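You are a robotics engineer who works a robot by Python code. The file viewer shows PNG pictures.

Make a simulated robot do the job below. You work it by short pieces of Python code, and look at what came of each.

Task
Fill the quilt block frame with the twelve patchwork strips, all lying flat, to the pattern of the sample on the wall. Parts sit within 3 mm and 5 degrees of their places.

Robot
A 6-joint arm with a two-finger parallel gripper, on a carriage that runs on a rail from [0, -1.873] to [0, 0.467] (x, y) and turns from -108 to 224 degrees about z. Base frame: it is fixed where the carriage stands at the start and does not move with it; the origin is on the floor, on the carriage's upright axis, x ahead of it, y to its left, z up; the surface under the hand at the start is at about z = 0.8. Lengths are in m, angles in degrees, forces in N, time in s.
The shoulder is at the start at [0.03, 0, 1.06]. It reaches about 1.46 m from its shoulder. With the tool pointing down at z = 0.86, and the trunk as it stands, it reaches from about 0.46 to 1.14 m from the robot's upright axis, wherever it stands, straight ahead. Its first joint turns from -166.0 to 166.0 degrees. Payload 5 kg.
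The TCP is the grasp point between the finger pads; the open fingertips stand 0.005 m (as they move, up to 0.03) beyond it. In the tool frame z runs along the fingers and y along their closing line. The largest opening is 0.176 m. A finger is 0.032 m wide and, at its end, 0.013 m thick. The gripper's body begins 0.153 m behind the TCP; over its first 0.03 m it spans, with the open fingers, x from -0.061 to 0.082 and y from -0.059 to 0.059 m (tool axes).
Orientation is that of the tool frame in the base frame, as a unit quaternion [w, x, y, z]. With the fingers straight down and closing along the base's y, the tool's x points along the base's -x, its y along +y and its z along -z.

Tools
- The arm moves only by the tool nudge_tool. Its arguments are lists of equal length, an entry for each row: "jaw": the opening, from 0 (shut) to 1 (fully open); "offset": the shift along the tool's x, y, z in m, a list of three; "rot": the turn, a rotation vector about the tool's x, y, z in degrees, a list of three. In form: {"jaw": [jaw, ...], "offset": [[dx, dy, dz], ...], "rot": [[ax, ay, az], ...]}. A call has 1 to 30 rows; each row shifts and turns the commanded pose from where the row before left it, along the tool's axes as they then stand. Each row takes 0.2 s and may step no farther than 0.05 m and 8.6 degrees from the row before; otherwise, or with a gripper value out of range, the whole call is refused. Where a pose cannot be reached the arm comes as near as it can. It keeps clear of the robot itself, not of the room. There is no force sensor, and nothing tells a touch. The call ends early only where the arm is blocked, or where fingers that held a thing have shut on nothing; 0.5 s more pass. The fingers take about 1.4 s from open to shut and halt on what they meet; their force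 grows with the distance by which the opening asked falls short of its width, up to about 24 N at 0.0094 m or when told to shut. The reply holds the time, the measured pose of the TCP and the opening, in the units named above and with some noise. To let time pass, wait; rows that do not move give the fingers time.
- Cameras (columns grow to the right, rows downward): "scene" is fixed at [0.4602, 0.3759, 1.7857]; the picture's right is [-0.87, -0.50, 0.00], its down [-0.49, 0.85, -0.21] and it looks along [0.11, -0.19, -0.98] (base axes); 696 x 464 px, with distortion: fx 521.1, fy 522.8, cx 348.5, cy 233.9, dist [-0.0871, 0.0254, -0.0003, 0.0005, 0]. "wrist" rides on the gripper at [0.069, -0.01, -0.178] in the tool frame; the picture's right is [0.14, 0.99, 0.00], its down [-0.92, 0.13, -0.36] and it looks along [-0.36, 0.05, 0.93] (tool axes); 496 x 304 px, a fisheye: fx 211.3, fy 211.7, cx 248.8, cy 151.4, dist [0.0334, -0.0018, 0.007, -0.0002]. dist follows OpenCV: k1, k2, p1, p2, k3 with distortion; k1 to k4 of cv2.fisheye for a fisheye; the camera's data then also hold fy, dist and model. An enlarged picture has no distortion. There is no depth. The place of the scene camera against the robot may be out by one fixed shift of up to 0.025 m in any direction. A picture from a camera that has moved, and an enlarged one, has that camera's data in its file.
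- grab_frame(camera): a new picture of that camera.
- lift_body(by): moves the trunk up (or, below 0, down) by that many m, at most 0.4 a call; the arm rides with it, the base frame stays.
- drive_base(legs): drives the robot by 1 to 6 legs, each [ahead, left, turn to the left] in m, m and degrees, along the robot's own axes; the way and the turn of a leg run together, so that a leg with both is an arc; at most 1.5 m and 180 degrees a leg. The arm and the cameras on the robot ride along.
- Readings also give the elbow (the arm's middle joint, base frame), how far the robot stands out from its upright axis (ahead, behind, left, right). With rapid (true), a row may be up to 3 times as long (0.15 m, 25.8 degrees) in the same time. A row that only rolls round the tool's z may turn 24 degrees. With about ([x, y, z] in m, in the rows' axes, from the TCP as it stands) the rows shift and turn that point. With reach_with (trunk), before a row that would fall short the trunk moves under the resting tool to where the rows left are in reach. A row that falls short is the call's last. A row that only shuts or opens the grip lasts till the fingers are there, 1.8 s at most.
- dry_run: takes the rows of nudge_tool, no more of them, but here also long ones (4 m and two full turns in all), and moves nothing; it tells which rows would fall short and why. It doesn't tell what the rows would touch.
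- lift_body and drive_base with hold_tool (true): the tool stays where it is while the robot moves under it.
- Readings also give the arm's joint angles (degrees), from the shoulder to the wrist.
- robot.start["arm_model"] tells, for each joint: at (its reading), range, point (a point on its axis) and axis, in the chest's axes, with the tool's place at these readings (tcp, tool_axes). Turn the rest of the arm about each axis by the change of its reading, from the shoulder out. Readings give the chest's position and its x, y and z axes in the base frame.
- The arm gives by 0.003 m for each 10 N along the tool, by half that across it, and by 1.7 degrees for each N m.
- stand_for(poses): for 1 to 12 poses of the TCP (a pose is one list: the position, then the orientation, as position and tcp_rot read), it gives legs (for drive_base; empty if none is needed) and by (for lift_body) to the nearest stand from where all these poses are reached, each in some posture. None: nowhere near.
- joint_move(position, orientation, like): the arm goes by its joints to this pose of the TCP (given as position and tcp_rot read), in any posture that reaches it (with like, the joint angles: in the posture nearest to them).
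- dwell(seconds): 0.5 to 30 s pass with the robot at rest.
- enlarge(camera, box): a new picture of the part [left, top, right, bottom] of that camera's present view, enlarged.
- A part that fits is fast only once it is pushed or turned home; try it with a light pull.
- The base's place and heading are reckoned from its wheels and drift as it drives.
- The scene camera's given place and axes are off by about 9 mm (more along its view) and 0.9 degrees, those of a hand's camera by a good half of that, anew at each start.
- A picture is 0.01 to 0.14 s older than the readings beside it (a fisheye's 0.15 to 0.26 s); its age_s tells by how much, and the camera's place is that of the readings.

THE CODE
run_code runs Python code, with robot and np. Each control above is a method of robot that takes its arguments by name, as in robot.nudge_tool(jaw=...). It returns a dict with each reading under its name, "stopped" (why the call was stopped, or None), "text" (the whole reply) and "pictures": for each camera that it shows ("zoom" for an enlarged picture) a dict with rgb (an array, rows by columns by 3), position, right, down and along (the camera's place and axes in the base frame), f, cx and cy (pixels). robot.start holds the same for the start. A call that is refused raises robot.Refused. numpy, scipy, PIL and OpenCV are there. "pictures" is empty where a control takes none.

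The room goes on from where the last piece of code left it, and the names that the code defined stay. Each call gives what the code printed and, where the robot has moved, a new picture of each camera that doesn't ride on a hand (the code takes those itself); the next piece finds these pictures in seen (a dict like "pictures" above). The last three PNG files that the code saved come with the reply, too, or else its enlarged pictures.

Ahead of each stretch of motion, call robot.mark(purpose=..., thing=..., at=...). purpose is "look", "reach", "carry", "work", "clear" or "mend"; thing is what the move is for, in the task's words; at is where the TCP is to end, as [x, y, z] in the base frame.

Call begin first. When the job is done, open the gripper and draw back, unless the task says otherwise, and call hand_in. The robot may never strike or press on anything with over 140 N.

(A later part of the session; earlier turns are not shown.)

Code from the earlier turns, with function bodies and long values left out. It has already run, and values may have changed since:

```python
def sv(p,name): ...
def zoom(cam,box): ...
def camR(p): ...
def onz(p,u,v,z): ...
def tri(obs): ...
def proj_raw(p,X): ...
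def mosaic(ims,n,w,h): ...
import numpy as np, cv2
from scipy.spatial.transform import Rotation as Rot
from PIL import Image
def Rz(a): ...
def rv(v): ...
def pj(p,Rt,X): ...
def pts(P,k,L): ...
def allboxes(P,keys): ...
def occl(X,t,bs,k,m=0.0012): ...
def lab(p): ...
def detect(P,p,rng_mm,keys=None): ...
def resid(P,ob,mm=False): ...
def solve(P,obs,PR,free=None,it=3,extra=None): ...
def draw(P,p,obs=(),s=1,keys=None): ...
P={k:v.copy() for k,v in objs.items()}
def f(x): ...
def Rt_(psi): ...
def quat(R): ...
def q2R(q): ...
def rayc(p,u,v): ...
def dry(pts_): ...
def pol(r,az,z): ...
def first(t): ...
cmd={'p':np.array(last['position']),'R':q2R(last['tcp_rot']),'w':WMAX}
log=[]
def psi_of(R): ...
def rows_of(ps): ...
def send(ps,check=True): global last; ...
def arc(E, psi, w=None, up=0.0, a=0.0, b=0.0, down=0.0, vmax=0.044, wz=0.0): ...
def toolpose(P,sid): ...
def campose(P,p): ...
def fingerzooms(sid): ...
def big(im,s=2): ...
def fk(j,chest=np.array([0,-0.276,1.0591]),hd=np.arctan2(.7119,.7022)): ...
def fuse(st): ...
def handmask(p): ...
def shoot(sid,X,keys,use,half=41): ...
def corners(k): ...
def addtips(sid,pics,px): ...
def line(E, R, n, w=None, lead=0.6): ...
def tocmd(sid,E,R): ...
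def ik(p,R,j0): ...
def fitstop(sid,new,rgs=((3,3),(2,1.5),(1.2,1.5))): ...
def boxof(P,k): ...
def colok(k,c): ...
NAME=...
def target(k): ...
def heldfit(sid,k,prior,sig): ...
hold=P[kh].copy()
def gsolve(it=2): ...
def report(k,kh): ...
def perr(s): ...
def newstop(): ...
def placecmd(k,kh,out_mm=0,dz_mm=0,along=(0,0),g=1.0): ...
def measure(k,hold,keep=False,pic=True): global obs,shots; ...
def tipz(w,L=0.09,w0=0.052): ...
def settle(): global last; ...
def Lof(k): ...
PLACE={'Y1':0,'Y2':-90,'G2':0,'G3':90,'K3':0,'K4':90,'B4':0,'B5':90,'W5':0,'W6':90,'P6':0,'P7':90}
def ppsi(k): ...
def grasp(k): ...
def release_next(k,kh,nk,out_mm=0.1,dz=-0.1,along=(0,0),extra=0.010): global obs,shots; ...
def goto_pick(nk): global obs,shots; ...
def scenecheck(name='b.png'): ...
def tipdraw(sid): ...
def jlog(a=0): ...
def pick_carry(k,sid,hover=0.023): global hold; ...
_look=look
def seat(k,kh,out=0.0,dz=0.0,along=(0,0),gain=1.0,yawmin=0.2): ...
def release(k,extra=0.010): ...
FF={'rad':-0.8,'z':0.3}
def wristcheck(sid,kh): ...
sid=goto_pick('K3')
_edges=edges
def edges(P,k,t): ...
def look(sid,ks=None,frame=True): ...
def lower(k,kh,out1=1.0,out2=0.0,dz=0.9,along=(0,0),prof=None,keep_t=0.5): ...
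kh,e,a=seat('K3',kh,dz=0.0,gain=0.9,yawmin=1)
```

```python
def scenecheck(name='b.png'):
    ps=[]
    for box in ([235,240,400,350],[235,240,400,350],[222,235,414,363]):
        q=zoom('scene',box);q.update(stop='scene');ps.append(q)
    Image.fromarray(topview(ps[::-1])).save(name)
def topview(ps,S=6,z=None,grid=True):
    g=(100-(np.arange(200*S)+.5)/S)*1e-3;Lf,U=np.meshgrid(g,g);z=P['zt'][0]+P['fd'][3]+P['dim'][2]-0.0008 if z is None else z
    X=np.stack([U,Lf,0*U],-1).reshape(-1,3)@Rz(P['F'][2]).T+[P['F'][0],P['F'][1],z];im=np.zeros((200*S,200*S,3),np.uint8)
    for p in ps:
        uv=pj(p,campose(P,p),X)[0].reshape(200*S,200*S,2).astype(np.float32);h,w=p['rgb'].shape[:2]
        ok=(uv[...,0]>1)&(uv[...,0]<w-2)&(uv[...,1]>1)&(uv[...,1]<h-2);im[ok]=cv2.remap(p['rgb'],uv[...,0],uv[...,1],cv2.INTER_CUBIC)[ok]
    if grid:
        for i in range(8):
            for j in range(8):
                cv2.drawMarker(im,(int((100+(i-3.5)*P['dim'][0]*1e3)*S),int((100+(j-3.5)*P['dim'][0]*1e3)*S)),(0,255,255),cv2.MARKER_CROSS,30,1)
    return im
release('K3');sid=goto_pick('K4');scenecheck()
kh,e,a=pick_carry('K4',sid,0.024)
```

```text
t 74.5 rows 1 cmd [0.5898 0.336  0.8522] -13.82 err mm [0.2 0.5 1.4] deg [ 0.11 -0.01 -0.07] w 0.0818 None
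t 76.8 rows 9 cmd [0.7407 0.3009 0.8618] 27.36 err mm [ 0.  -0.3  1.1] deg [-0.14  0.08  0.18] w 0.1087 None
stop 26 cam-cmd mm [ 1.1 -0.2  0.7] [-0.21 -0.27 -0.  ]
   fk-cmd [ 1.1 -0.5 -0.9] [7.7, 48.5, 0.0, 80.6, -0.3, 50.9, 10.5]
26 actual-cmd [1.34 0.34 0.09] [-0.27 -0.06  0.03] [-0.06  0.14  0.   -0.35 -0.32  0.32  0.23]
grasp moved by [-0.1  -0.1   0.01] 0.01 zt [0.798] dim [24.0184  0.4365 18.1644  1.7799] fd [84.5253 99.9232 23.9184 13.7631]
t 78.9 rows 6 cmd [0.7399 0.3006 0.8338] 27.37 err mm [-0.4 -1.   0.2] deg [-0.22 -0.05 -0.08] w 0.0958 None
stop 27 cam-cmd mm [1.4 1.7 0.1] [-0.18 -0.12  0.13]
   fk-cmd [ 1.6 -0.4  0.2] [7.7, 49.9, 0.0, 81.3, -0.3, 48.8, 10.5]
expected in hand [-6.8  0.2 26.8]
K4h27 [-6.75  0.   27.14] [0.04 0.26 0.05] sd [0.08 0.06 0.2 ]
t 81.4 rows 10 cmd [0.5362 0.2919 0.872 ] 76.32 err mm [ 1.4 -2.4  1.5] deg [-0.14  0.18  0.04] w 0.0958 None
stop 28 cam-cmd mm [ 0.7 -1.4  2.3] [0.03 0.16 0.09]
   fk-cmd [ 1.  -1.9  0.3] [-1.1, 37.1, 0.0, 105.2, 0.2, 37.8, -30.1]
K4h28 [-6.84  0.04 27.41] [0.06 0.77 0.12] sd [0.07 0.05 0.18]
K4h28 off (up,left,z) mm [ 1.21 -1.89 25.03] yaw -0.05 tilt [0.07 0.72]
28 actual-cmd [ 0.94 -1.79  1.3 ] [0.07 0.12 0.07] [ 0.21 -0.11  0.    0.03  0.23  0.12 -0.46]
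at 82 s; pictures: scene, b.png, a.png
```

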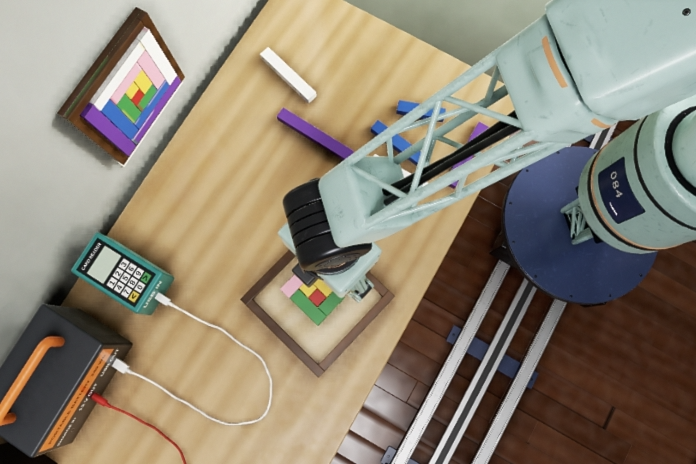

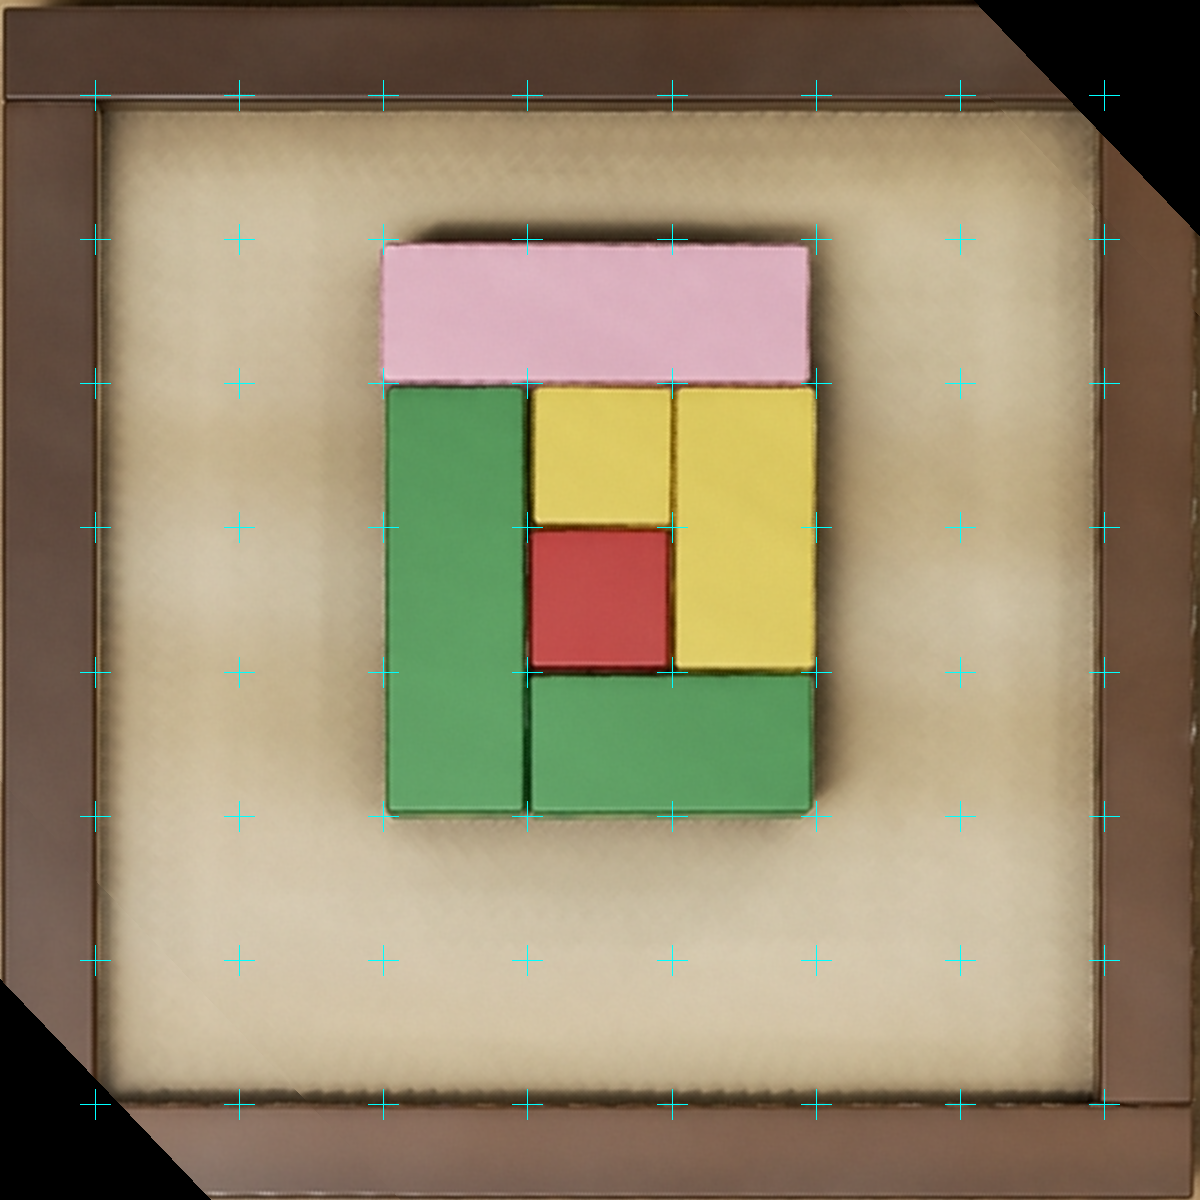

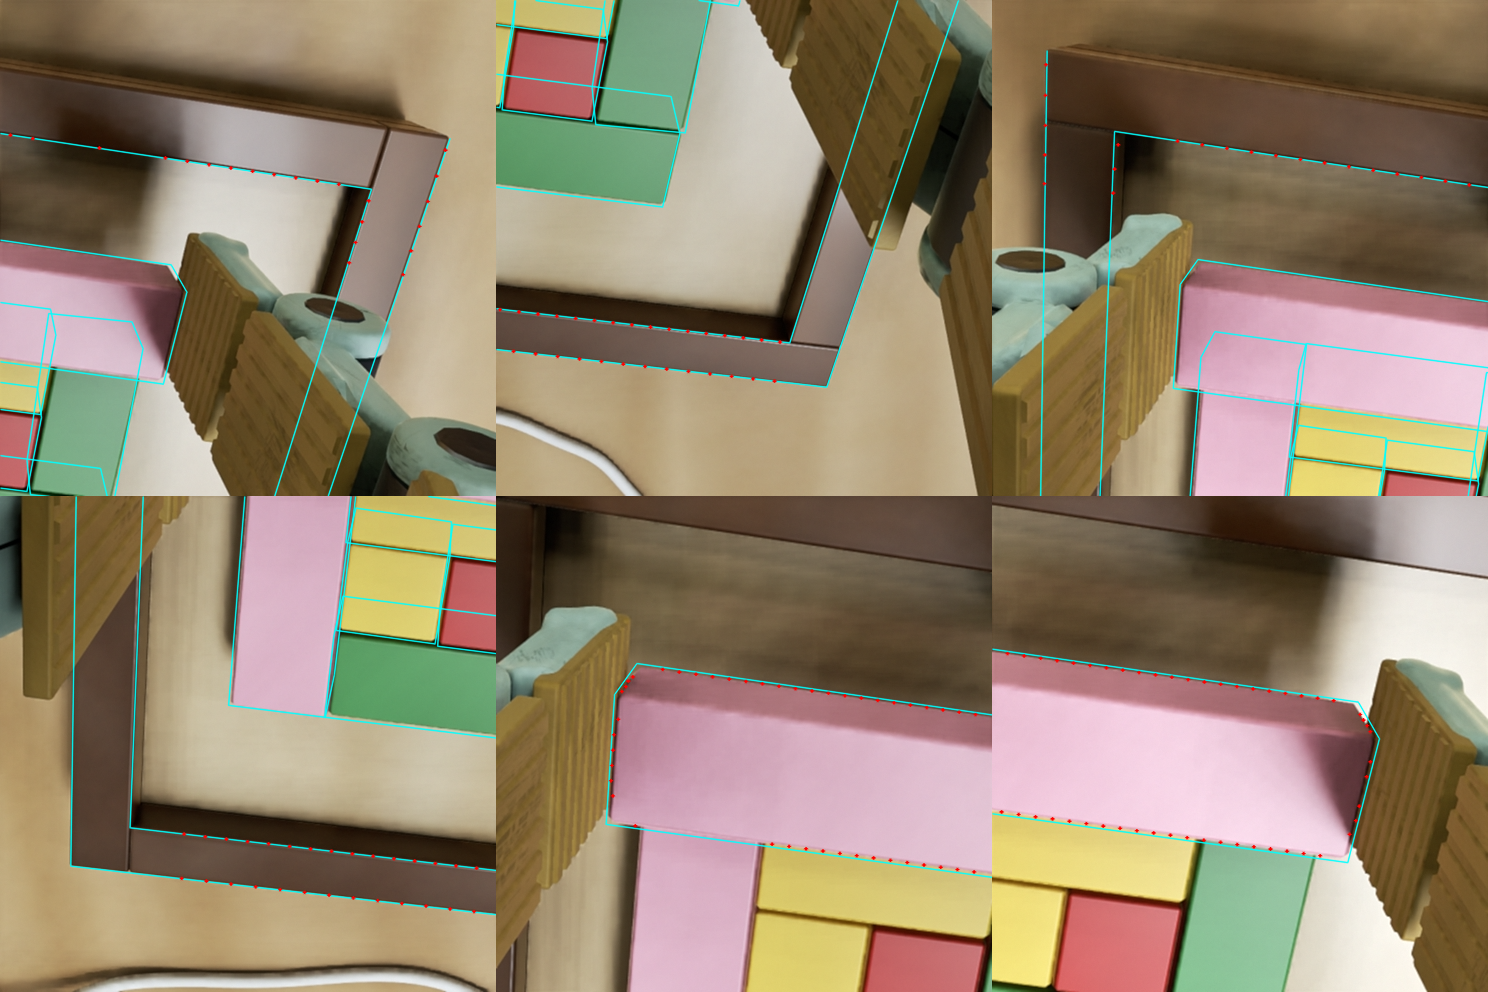

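```python
FF.update(rad=-0.4,z=0.0)
kh,e,a=lower('K4',kh,1.3,0.0,keep_t=0.2);jlog(len(log)-2)
```

```text
t 83.6 rows 7 cmd [0.5364 0.2927 0.8492] 76.34 err mm [ 0.2 -1.4  1.1] deg [0.02 0.16 0.01] w 0.0958 None
stop 29 cam-cmd mm [ 0.2 -0.3  0.7] [ 0.04  0.08 -0.02]
   fk-cmd [-0.4 -1.6 -1.2] [-1.2, 38.7, 0.0, 105.8, 0.3, 35.6, -30.0]
K4h29 [-6.81  0.02 27.24] [0.08 0.88 0.07] sd [0.08 0.06 0.2 ]
K4h29 off (up,left,z) mm [ 0.34 -1.04  1.22] yaw -0.01 tilt [0.08 0.85]
29 actual-cmd [ 0.08 -1.59  0.14] [0.06 0.14 0.04] [ 0.15 -0.06  0.    0.11  0.25 -0.   -0.4 ]
rad,tan,z before [-0.66 -1.91  1.3 ] after [-1.1  -1.15  0.14]
31 move [ -9.01 -12.71  23.7   -0.   -10.99 -39.94] err [ 0.2  -0.02 -0.11  0.31  0.23 -0.59]
32 move [-0.03  1.55  0.46 -0.   -2.01  0.01] err [ 0.14  0.04  0.13  0.31 -0.06 -0.4 ]
at 84 s; pictures: scene, a.png
```

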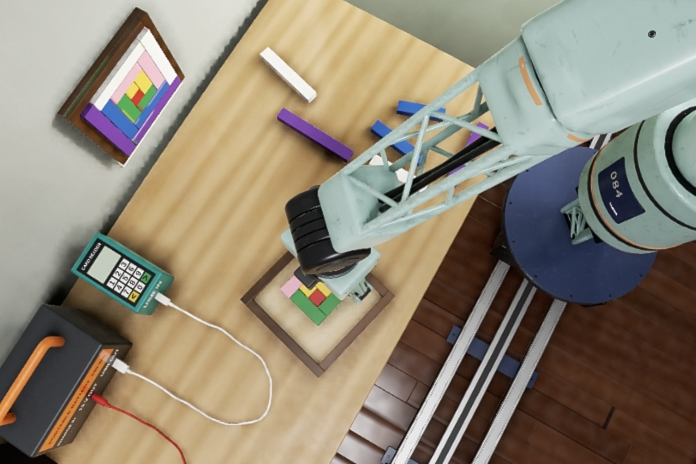

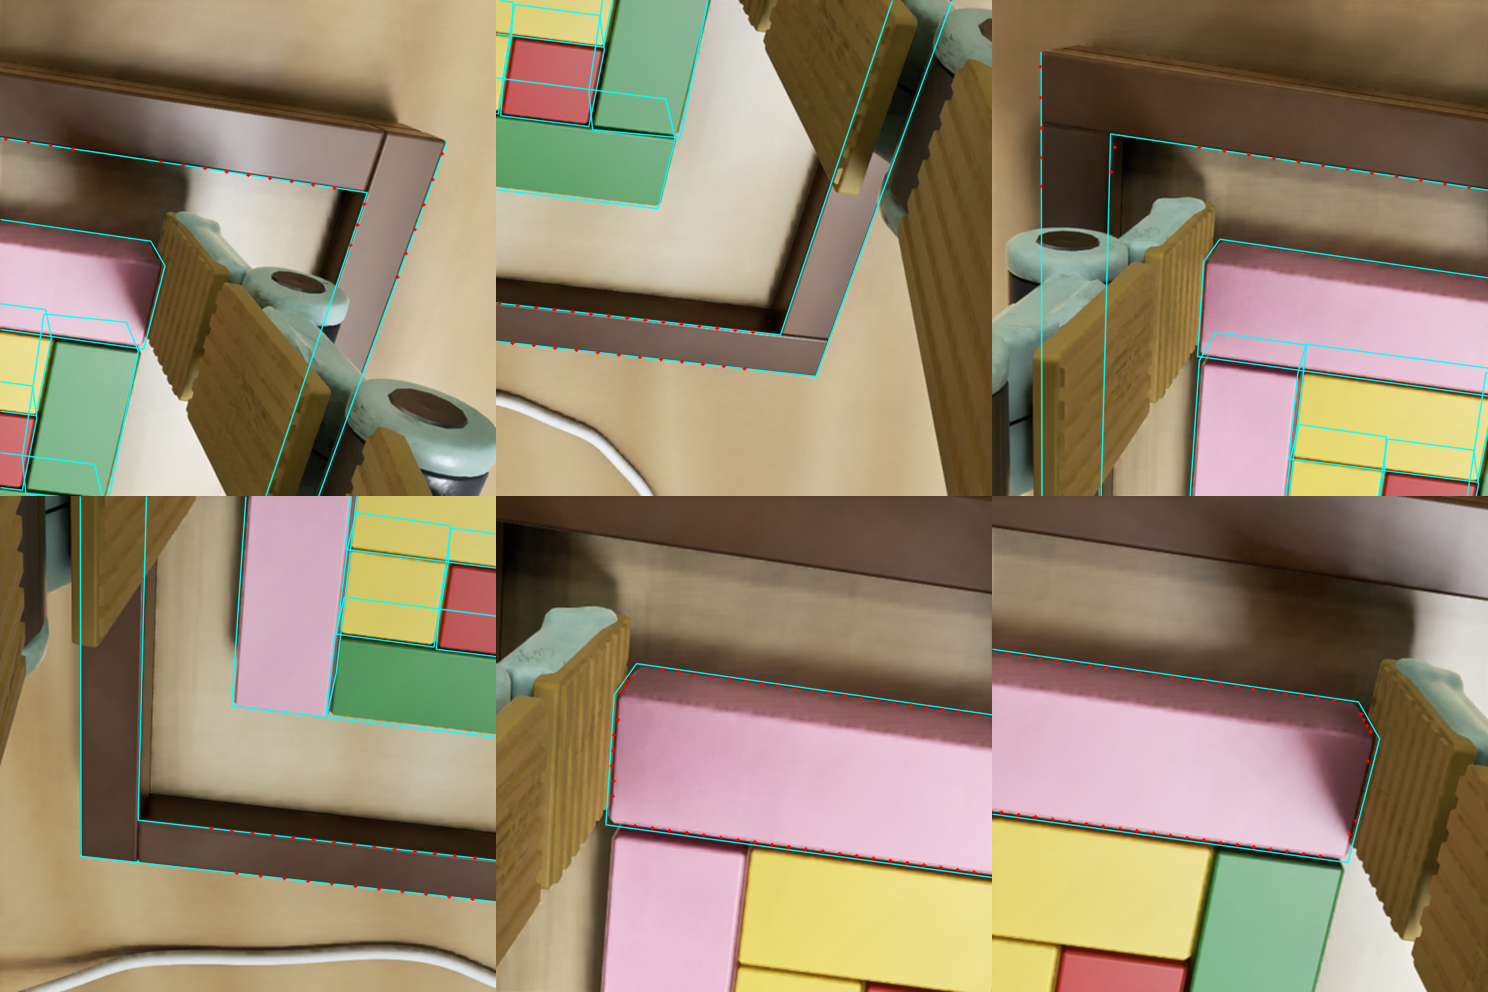

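```python
kh,e,a=seat('K4',kh,out=-0.15,dz=0.7,along=(0.15,0));jlog(len(log)-1)
```

```text
t 84.4 rows 1 cmd [0.5365 0.2939 0.8487] 76.34 err mm [-0.8 -1.9  0.4] deg [0.02 0.16 0.01] w 0.0958 None
stop 30 cam-cmd mm [-0.1 -2.   1.2] [ 0.04  0.19 -0.02]
   fk-cmd [-1.  -1.5 -0.1] [-1.3, 38.7, 0.0, 105.7, 0.3, 35.7, -29.9]
K4h30 [-6.84  0.   27.36] [0.07 0.9  0.08] sd [0.08 0.06 0.2 ]
K4h30 off (up,left,z) mm [-0.28 -0.28  0.92] yaw -0.02 tilt [0.11 0.83]
30 actual-cmd [-0.46 -1.95  0.48] [0.11 0.16 0.04] [ 0.16 -0.12  0.    0.21  0.33 -0.05 -0.47]
33 move [-0.06  0.09 -0.12  0.    0.03  0.06] err [ 0.1  -0.05  0.15  0.21  0.01 -0.35]
at 85 s; pictures: scene, a.png
```

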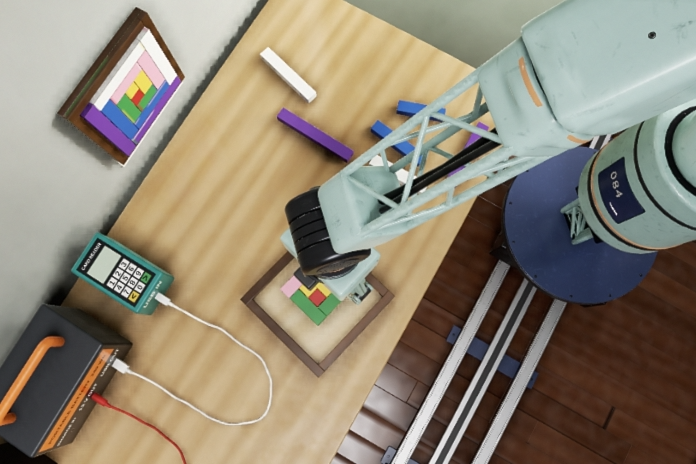

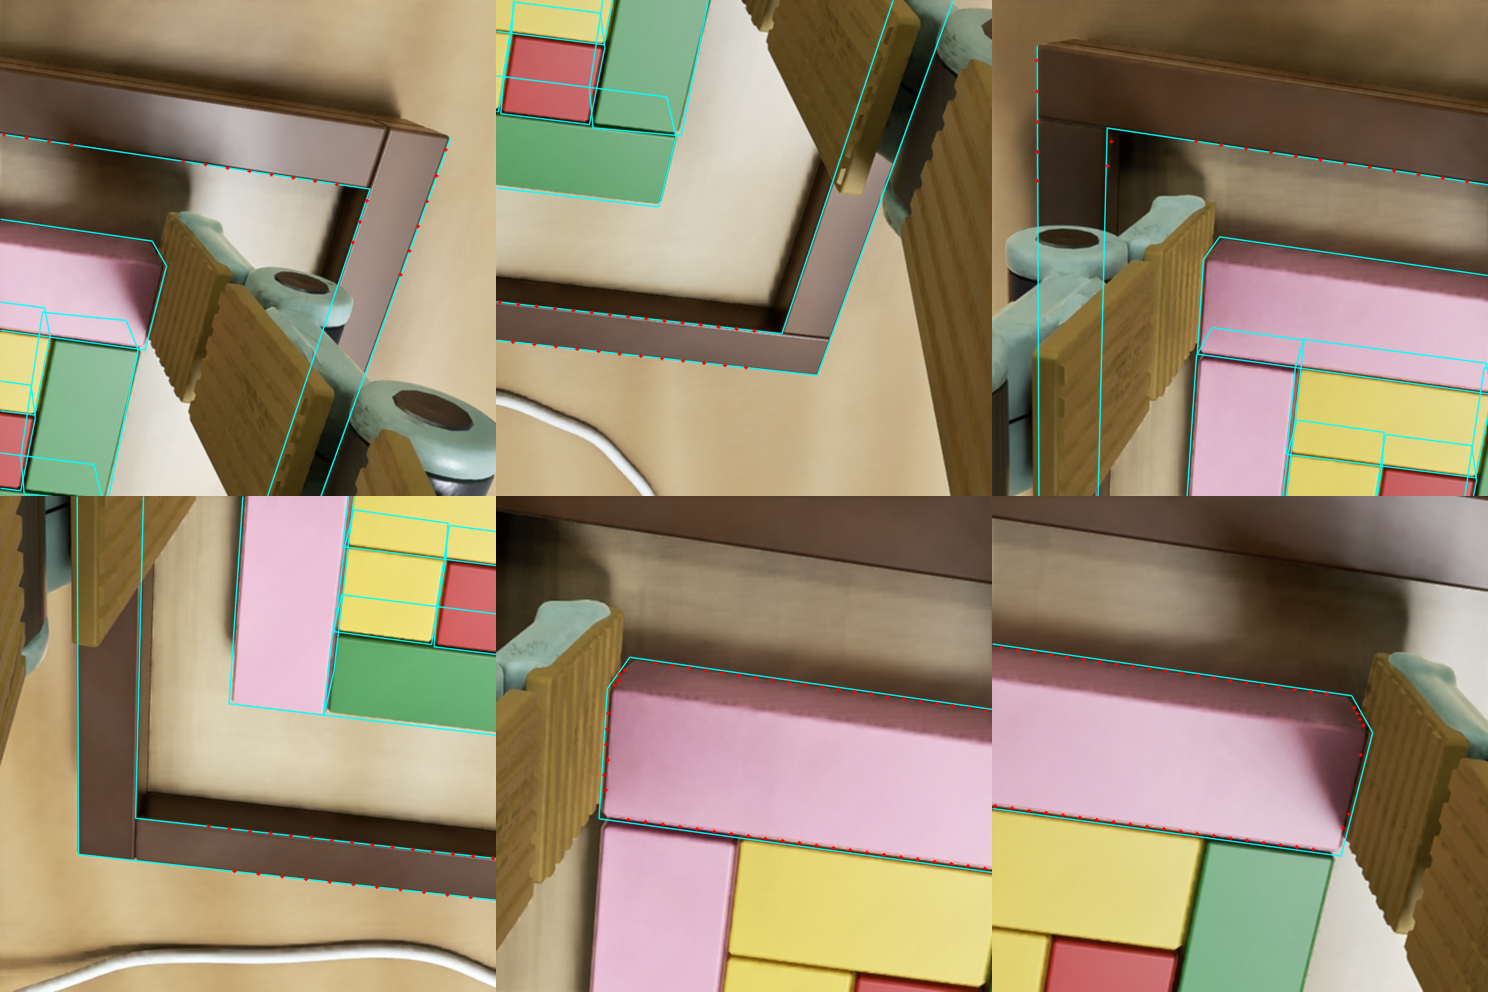

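```python
PLACE['B4']=180
release('K4');sid=goto_pick('B4');scenecheck()
fingerzooms(sid);tipdraw(sid);im=np.hstack([np.array(Image.open(n))[150:850,150:850] for n in('a.png','c.png')])
kh,e,a=pick_carry('B4',sid,0.024);Image.fromarray(im).save('c.png')
```

```text
t 85.7 rows 1 cmd [0.5365 0.2939 0.8487] 76.34 err mm [-0.7 -1.9  0.4] deg [0.02 0.16 0.01] w 0.1056 None
t 88.7 rows 12 cmd [ 0.5468 -0.0681  0.8618] 109.22 err mm [ 0.  -1.5 -0.8] deg [-0.05  0.32  0.06] w 0.1089 None
stop 31 cam-cmd mm [-0.9 -0.4 -0.5] [-0.07  0.13  0.03]
   fk-cmd [-0.2 -0.8 -0.7] [25.9, 27.6, 0.0, 130.5, -0.1, 22.0, -89.7]
31 actual-cmd [-0.2  -1.01 -0.38] [-0.04  0.14  0.  ] [ 0.1   0.05  0.   -0.03  0.03  0.12 -0.12]
grasp moved by [-0.03  0.06  0.02] -0.02 zt [0.798] dim [24.0137  0.4228 18.191   1.8104] fd [84.5204 99.9078 23.9327 13.7638]
[[548.0, 339.0], [529.0, 665.0]]
[[486.0, 342.0], [405.0, 656.0]]
t 91.1 rows 6 cmd [ 0.5469 -0.0676  0.8341] 109.2 err mm [ 0.6 -0.1 -0.8] deg [-0.21  0.29  0.09] w 0.0956 None
stop 32 cam-cmd mm [ 0.3 -0.9 -0.9] [-0.13  0.21  0.1 ]
   fk-cmd [-0.4 -0.6 -1.3] [25.8, 30.3, 0.0, 131.1, -0.2, 18.9, -89.5]
expected in hand [ 7.3  0.2 26.5]
B4h32 [ 7.15 -0.07 26.81] [ 0.06  0.22 -0.09] sd [0.06 0.05 0.18]
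t 94.2 rows 13 cmd [0.4807 0.3499 0.8717] 166.31 err mm [-1.   0.8  0.4] deg [-0.11  0.01 -0.09] w 0.0956 None
stop 33 cam-cmd mm [0.1 0.5 0.7] [-0.18 -0.01 -0.17]
   fk-cmd [ 0.  -0.4 -0.5] [-7.4, 37.7, 0.0, 104.0, -0.2, 38.4, -113.2]
B4h33 [ 7.09 -0.04 26.98] [ 0.07  0.67 -0.07] sd [0.06 0.05 0.17]
B4h33 off (up,left,z) mm [-1.17 -0.34 24.17] yaw -0.12 tilt [-0.7   0.09]
33 actual-cmd [-0.6   0.    0.31] [-0.17  0.01 -0.19] [-0.08  0.01  0.   -0.07 -0.15  0.2   0.38]
at 95 s; pictures: scene, b.png, a.png, c.png
```

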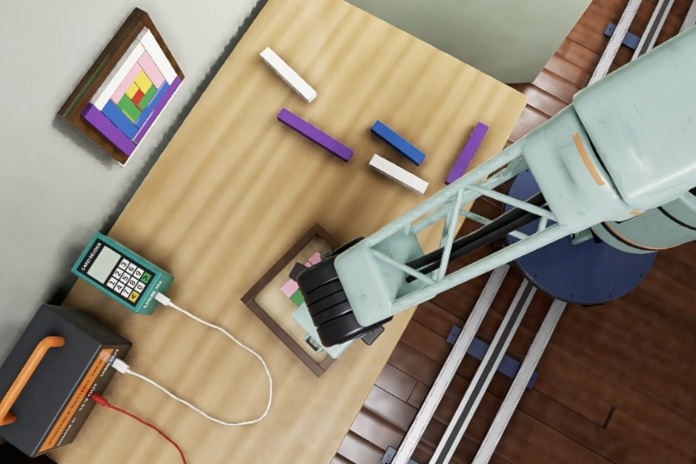

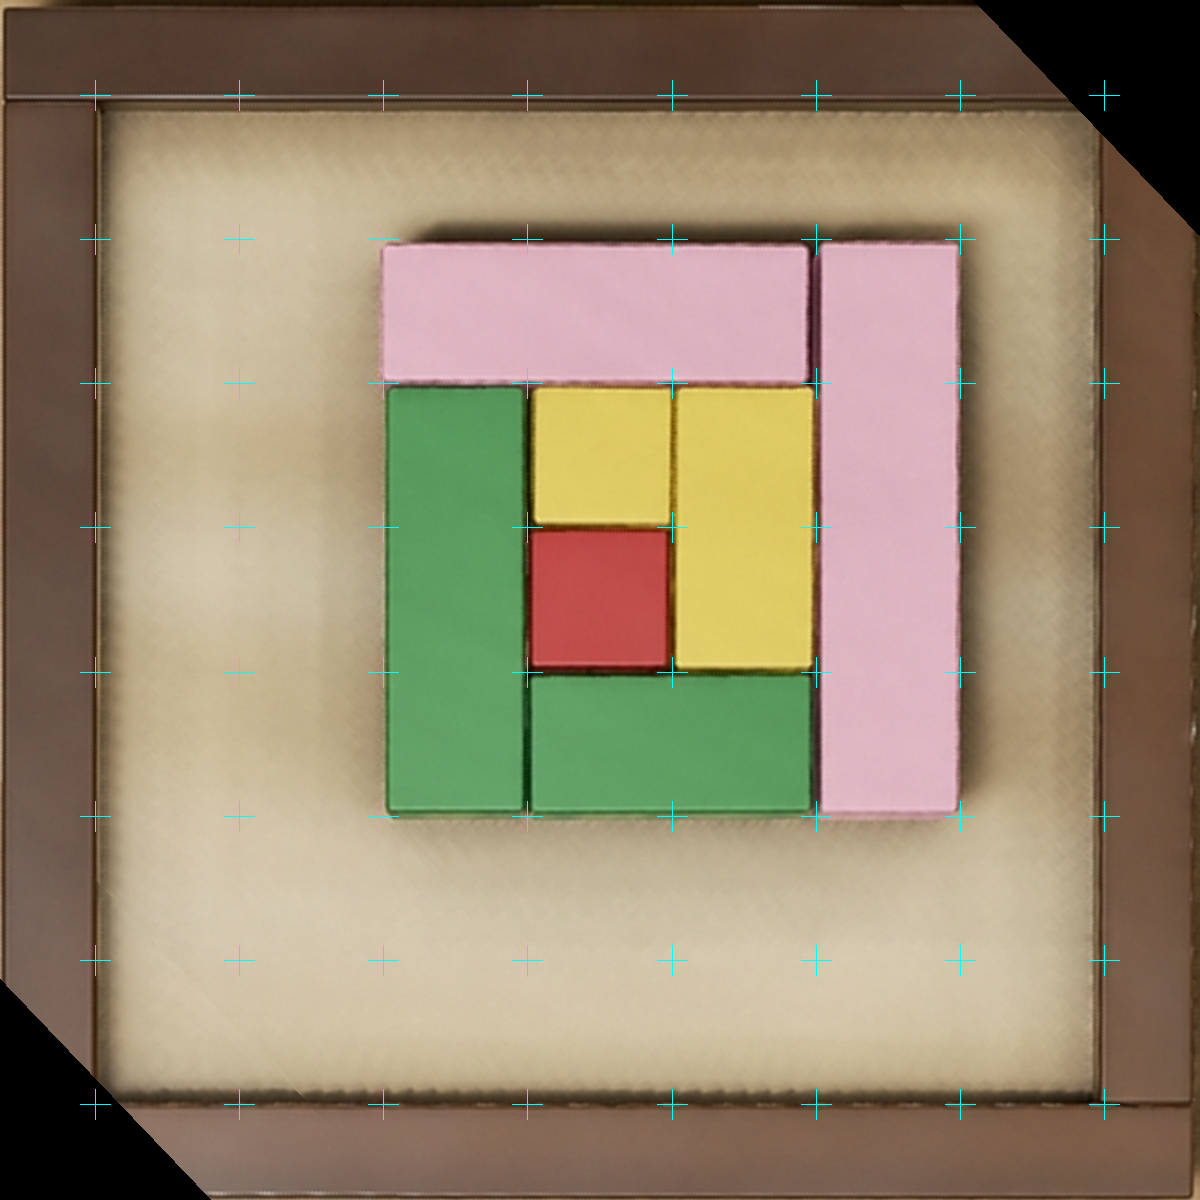

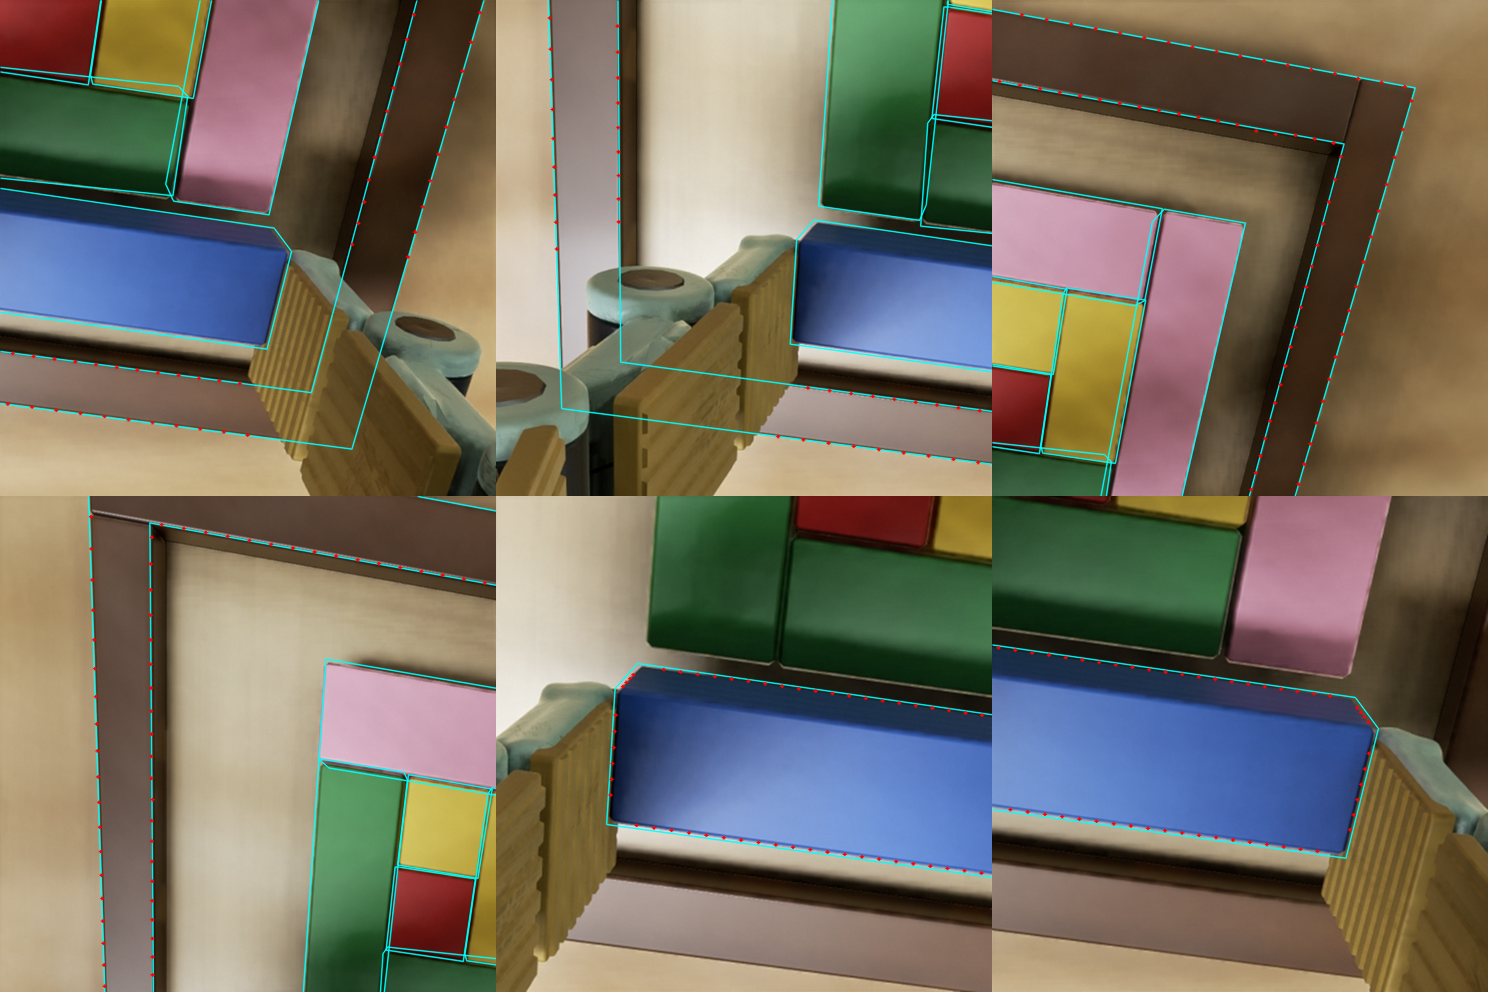

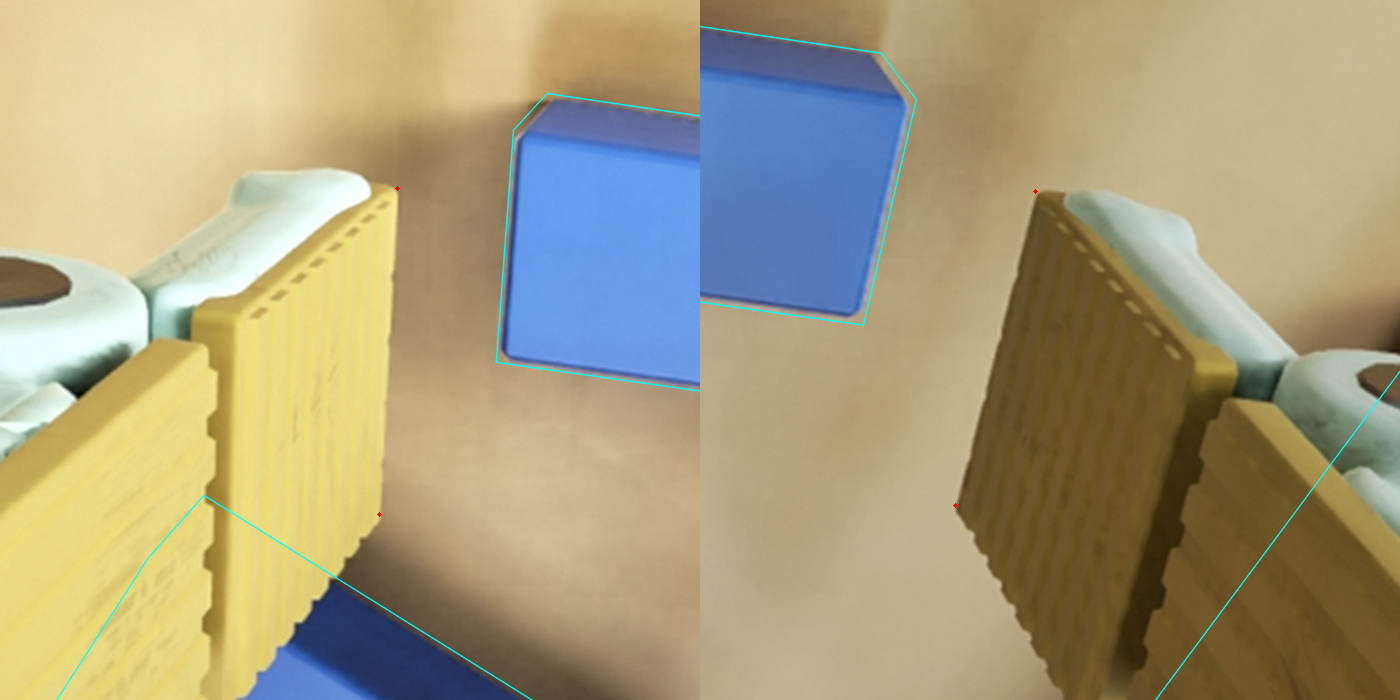

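```python
FF.update(rad=-0.65,z=0.0)
kh,e,a=lower('B4',kh,1.1,-0.3,keep_t=0.4);jlog(len(log)-2)
```

```text
t 96.2 rows 7 cmd [0.4821 0.3502 0.8488] 166.37 err mm [ 0.1 -1.2  0.6] deg [-0.11  0.01 -0.15] w 0.0956 None
stop 34 cam-cmd mm [ 0.6 -0.5  1. ] [-0.17  0.04 -0.2 ]
   fk-cmd [-0.6 -1.9  0.5] [-7.3, 39.1, 0.0, 104.6, -0.2, 36.4, -113.3]
B4h34 [ 6.88 -0.01 27.18] [ 0.08  0.21 -0.11] sd [0.1  0.06 0.21]
B4h34 off (up,left,z) mm [-0.02 -0.8   1.44] yaw -0.06 tilt [-0.25  0.07]
34 actual-cmd [-0.86 -1.11  0.7 ] [-0.16 -0.   -0.24] [-0.04 -0.09  0.    0.08 -0.17  0.13  0.42]
rad,tan,z before [-0.36  0.48  0.31] after [-1.41  0.    0.7 ]
37 move [-33.17   7.52 -27.18   0.01  19.66 -23.95] err [-0.04  0.06  0.06 -0.09  0.09  0.25]
38 move [ 0.07  1.56  0.41 -0.   -1.97 -0.13] err [-0.01 -0.1   0.15 -0.09  0.06  0.28]
at 97 s; pictures: scene, a.png
```

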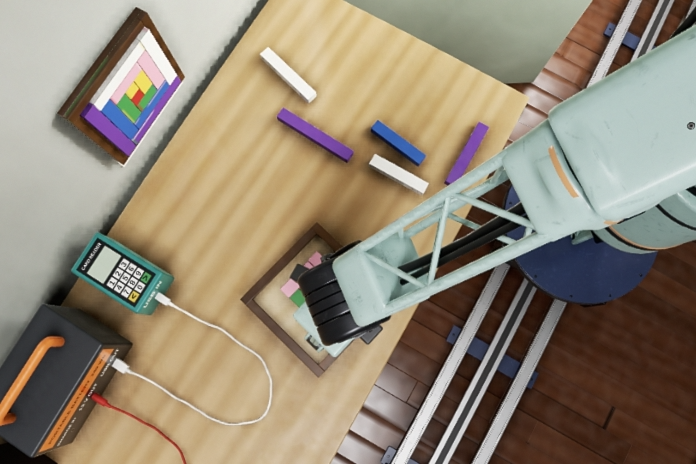

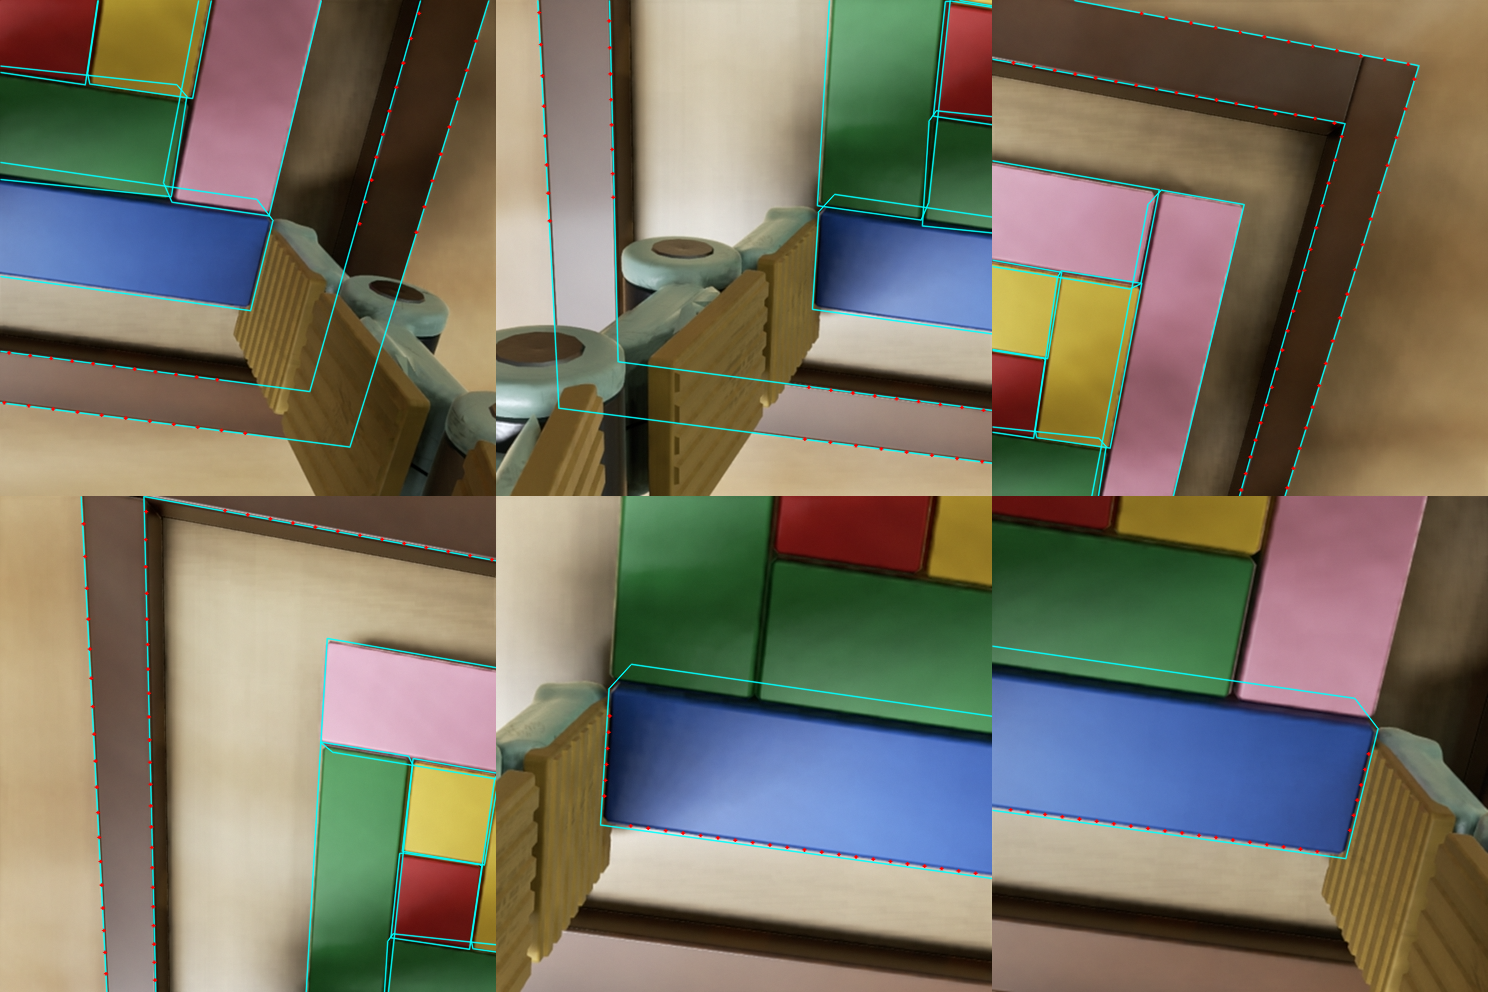

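```python
kh,e,a=seat('B4',kh,out=-0.25,dz=0.7,along=(0,0.1));jlog(len(log)-1)
```

```text
t 97.2 rows 1 cmd [0.4826 0.351  0.848 ] 166.37 err mm [-0.8 -1.1  0.4] deg [-0.11  0.01 -0.15] w 0.0956 None
stop 35 cam-cmd mm [ 0.3 -0.8  0.1] [-0.15  0.   -0.18]
   fk-cmd [-0.5 -1.1 -0.3] [-7.3, 39.3, 0.0, 104.4, -0.1, 36.4, -113.4]
B4h35 [ 6.94 -0.04 27.11] [ 0.07  0.21 -0.06] sd [0.1  0.06 0.21]
B4h35 off (up,left,z) mm [ 0.64 -0.09  0.32] yaw -0.08 tilt [-0.23  0.08]
35 actual-cmd [-0.59 -1.4   0.25] [-0.15  0.02 -0.21] [-0.01 -0.06  0.    0.09 -0.13  0.1   0.32]
39 move [-0.01  0.1  -0.11  0.    0.01  0.01] err [ 0.   -0.01  0.07 -0.19  0.15  0.27]
at 98 s; pictures: scene, a.png
```

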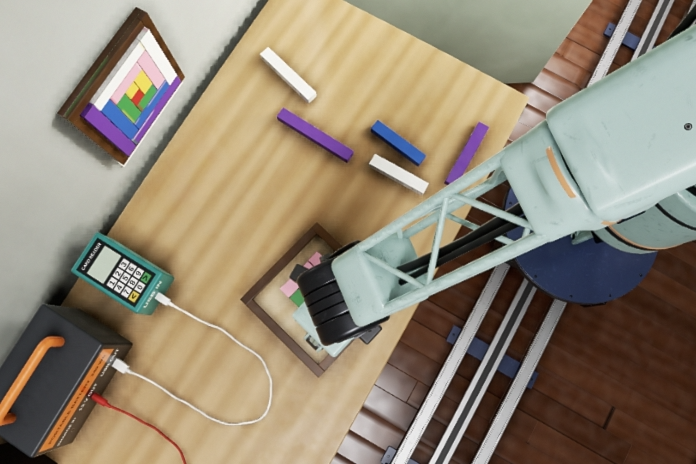

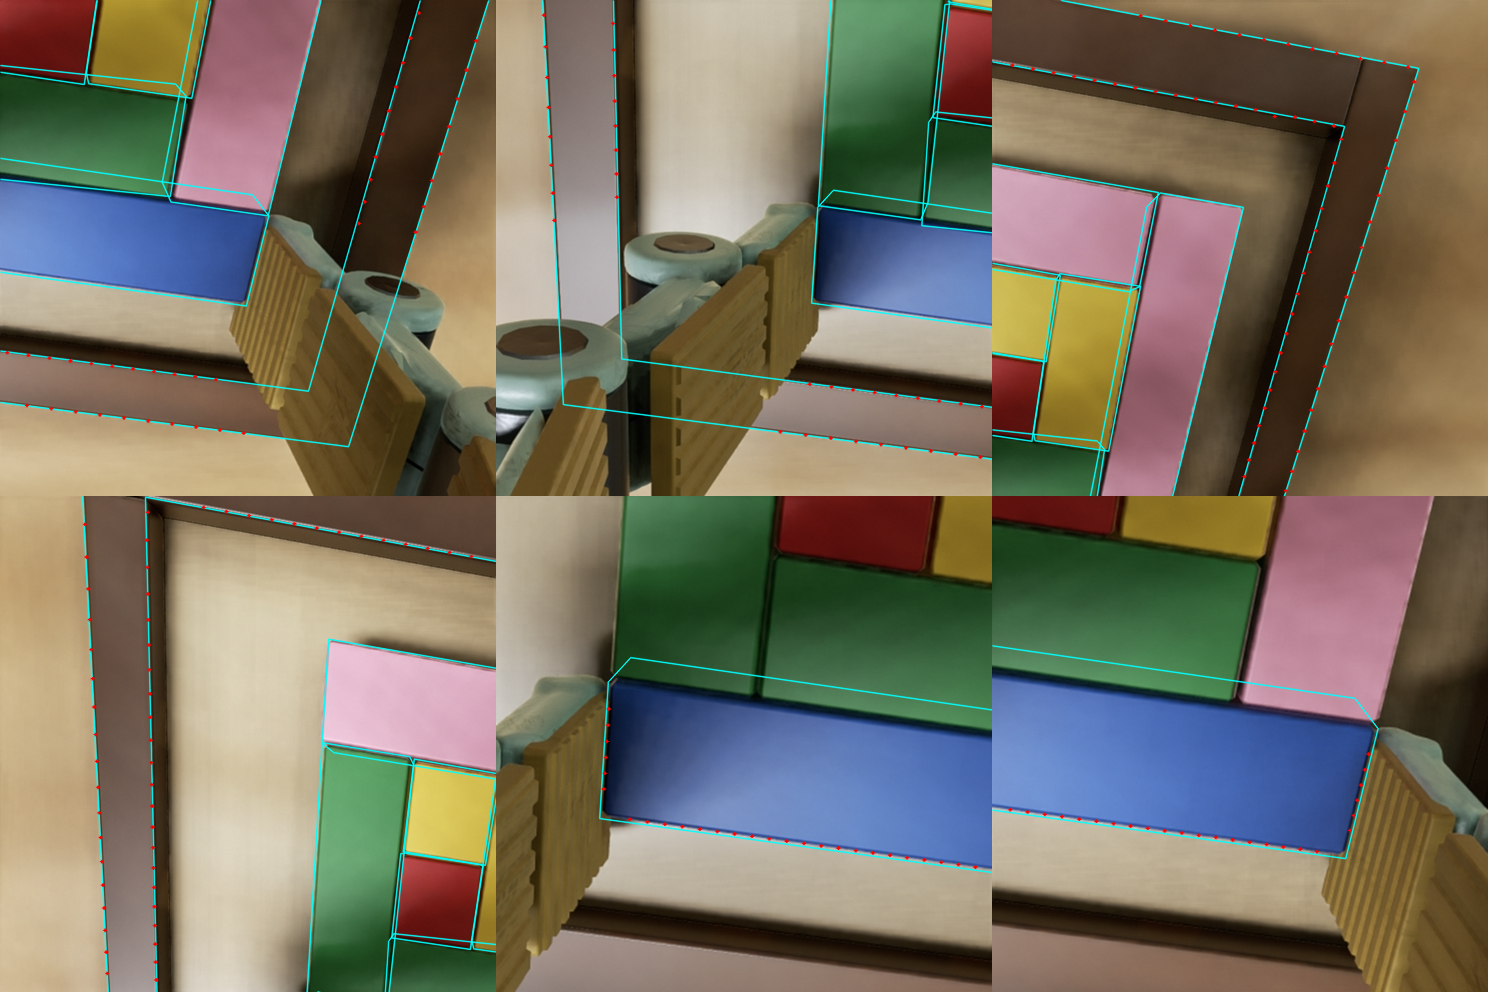

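```python
release('B4');sid=goto_pick('B5');scenecheck()
fingerzooms(sid);tipdraw(sid);im=np.hstack([np.array(Image.open(n))[150:850,150:850] for n in('a.png','c.png')])
kh,e,a=pick_carry('B5',sid,0.024);Image.fromarray(im).save('c.png')
```

```text
t 98.3 rows 1 cmd [0.4826 0.351  0.848 ] 166.37 err mm [-0.9 -0.7  0.7] deg [-0.11  0.01 -0.15] w 0.1058 None
t 101.8 rows 15 cmd [0.5573 0.0156 0.8579] 81.6 err mm [-1.4 -0.9  2.1] deg [0.   0.   0.12] w 0.1319 None
stop 36 cam-cmd mm [-1.4 -1.1  1.7] [-0.16 -0.21  0.09]
   fk-cmd [-1.3 -1.6  0.5] [18.6, 29.8, 0.0, 125.6, -0.5, 24.6, -54.4]
36 actual-cmd [-0.79 -0.79  1.44] [-0.12 -0.15  0.01] [-0.07 -0.2   0.    0.15 -0.42 -0.03  0.44]
grasp moved by [-0.07 -0.05 -0.04] 0.02 zt [0.7979] dim [24.0162  0.414  18.2029  1.8189] fd [84.5522 99.9062 23.9609 13.7649]
[[549.0, 329.0], [538.0, 653.0]]
[[488.0, 331.0], [401.0, 639.0]]
t 103.8 rows 6 cmd [0.5576 0.0159 0.8291] 81.62 err mm [-0.4 -0.6  1.5] deg [-0.32  0.02 -0.06] w 0.1196 None
stop 37 cam-cmd mm [-0.4 -0.9  1.5] [-0.13 -0.12 -0.09]
   fk-cmd [-0.6 -1.5  0.1] [18.6, 32.4, 0.0, 126.1, -0.6, 21.6, -54.3]
expected in hand [ 6.8  0.2 23.3]
B5h37 [ 6.86 -0.09 23.51] [-0.01  0.26 -0.03] sd [0.05 0.06 0.15]
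t 106.9 rows 13 cmd [0.5507 0.4023 0.8683] 76.29 err mm [-0.5  0.2  0.8] deg [ 0.32 -0.04  0.15] w 0.1196 None
stop 38 cam-cmd mm [-0.4  1.2 -0.5] [ 0.18 -0.13  0.12]
   fk-cmd [-0.4 -0.8 -0.4] [-5.7, 43.2, 0.0, 91.8, 0.1, 44.8, -25.3]
B5h38 [ 6.74 -0.   23.76] [ 0.01  0.77 -0.04] sd [0.05 0.06 0.15]
B5h38 off (up,left,z) mm [-0.46  0.51 23.39] yaw 0.08 tilt [-0.04  0.6 ]
38 actual-cmd [-0.43 -0.03 -0.34] [ 0.16 -0.07  0.05] [-0.   -0.07  0.    0.21  0.07 -0.31 -0.1 ]
at 107 s; pictures: scene, b.png, a.png, c.png
```

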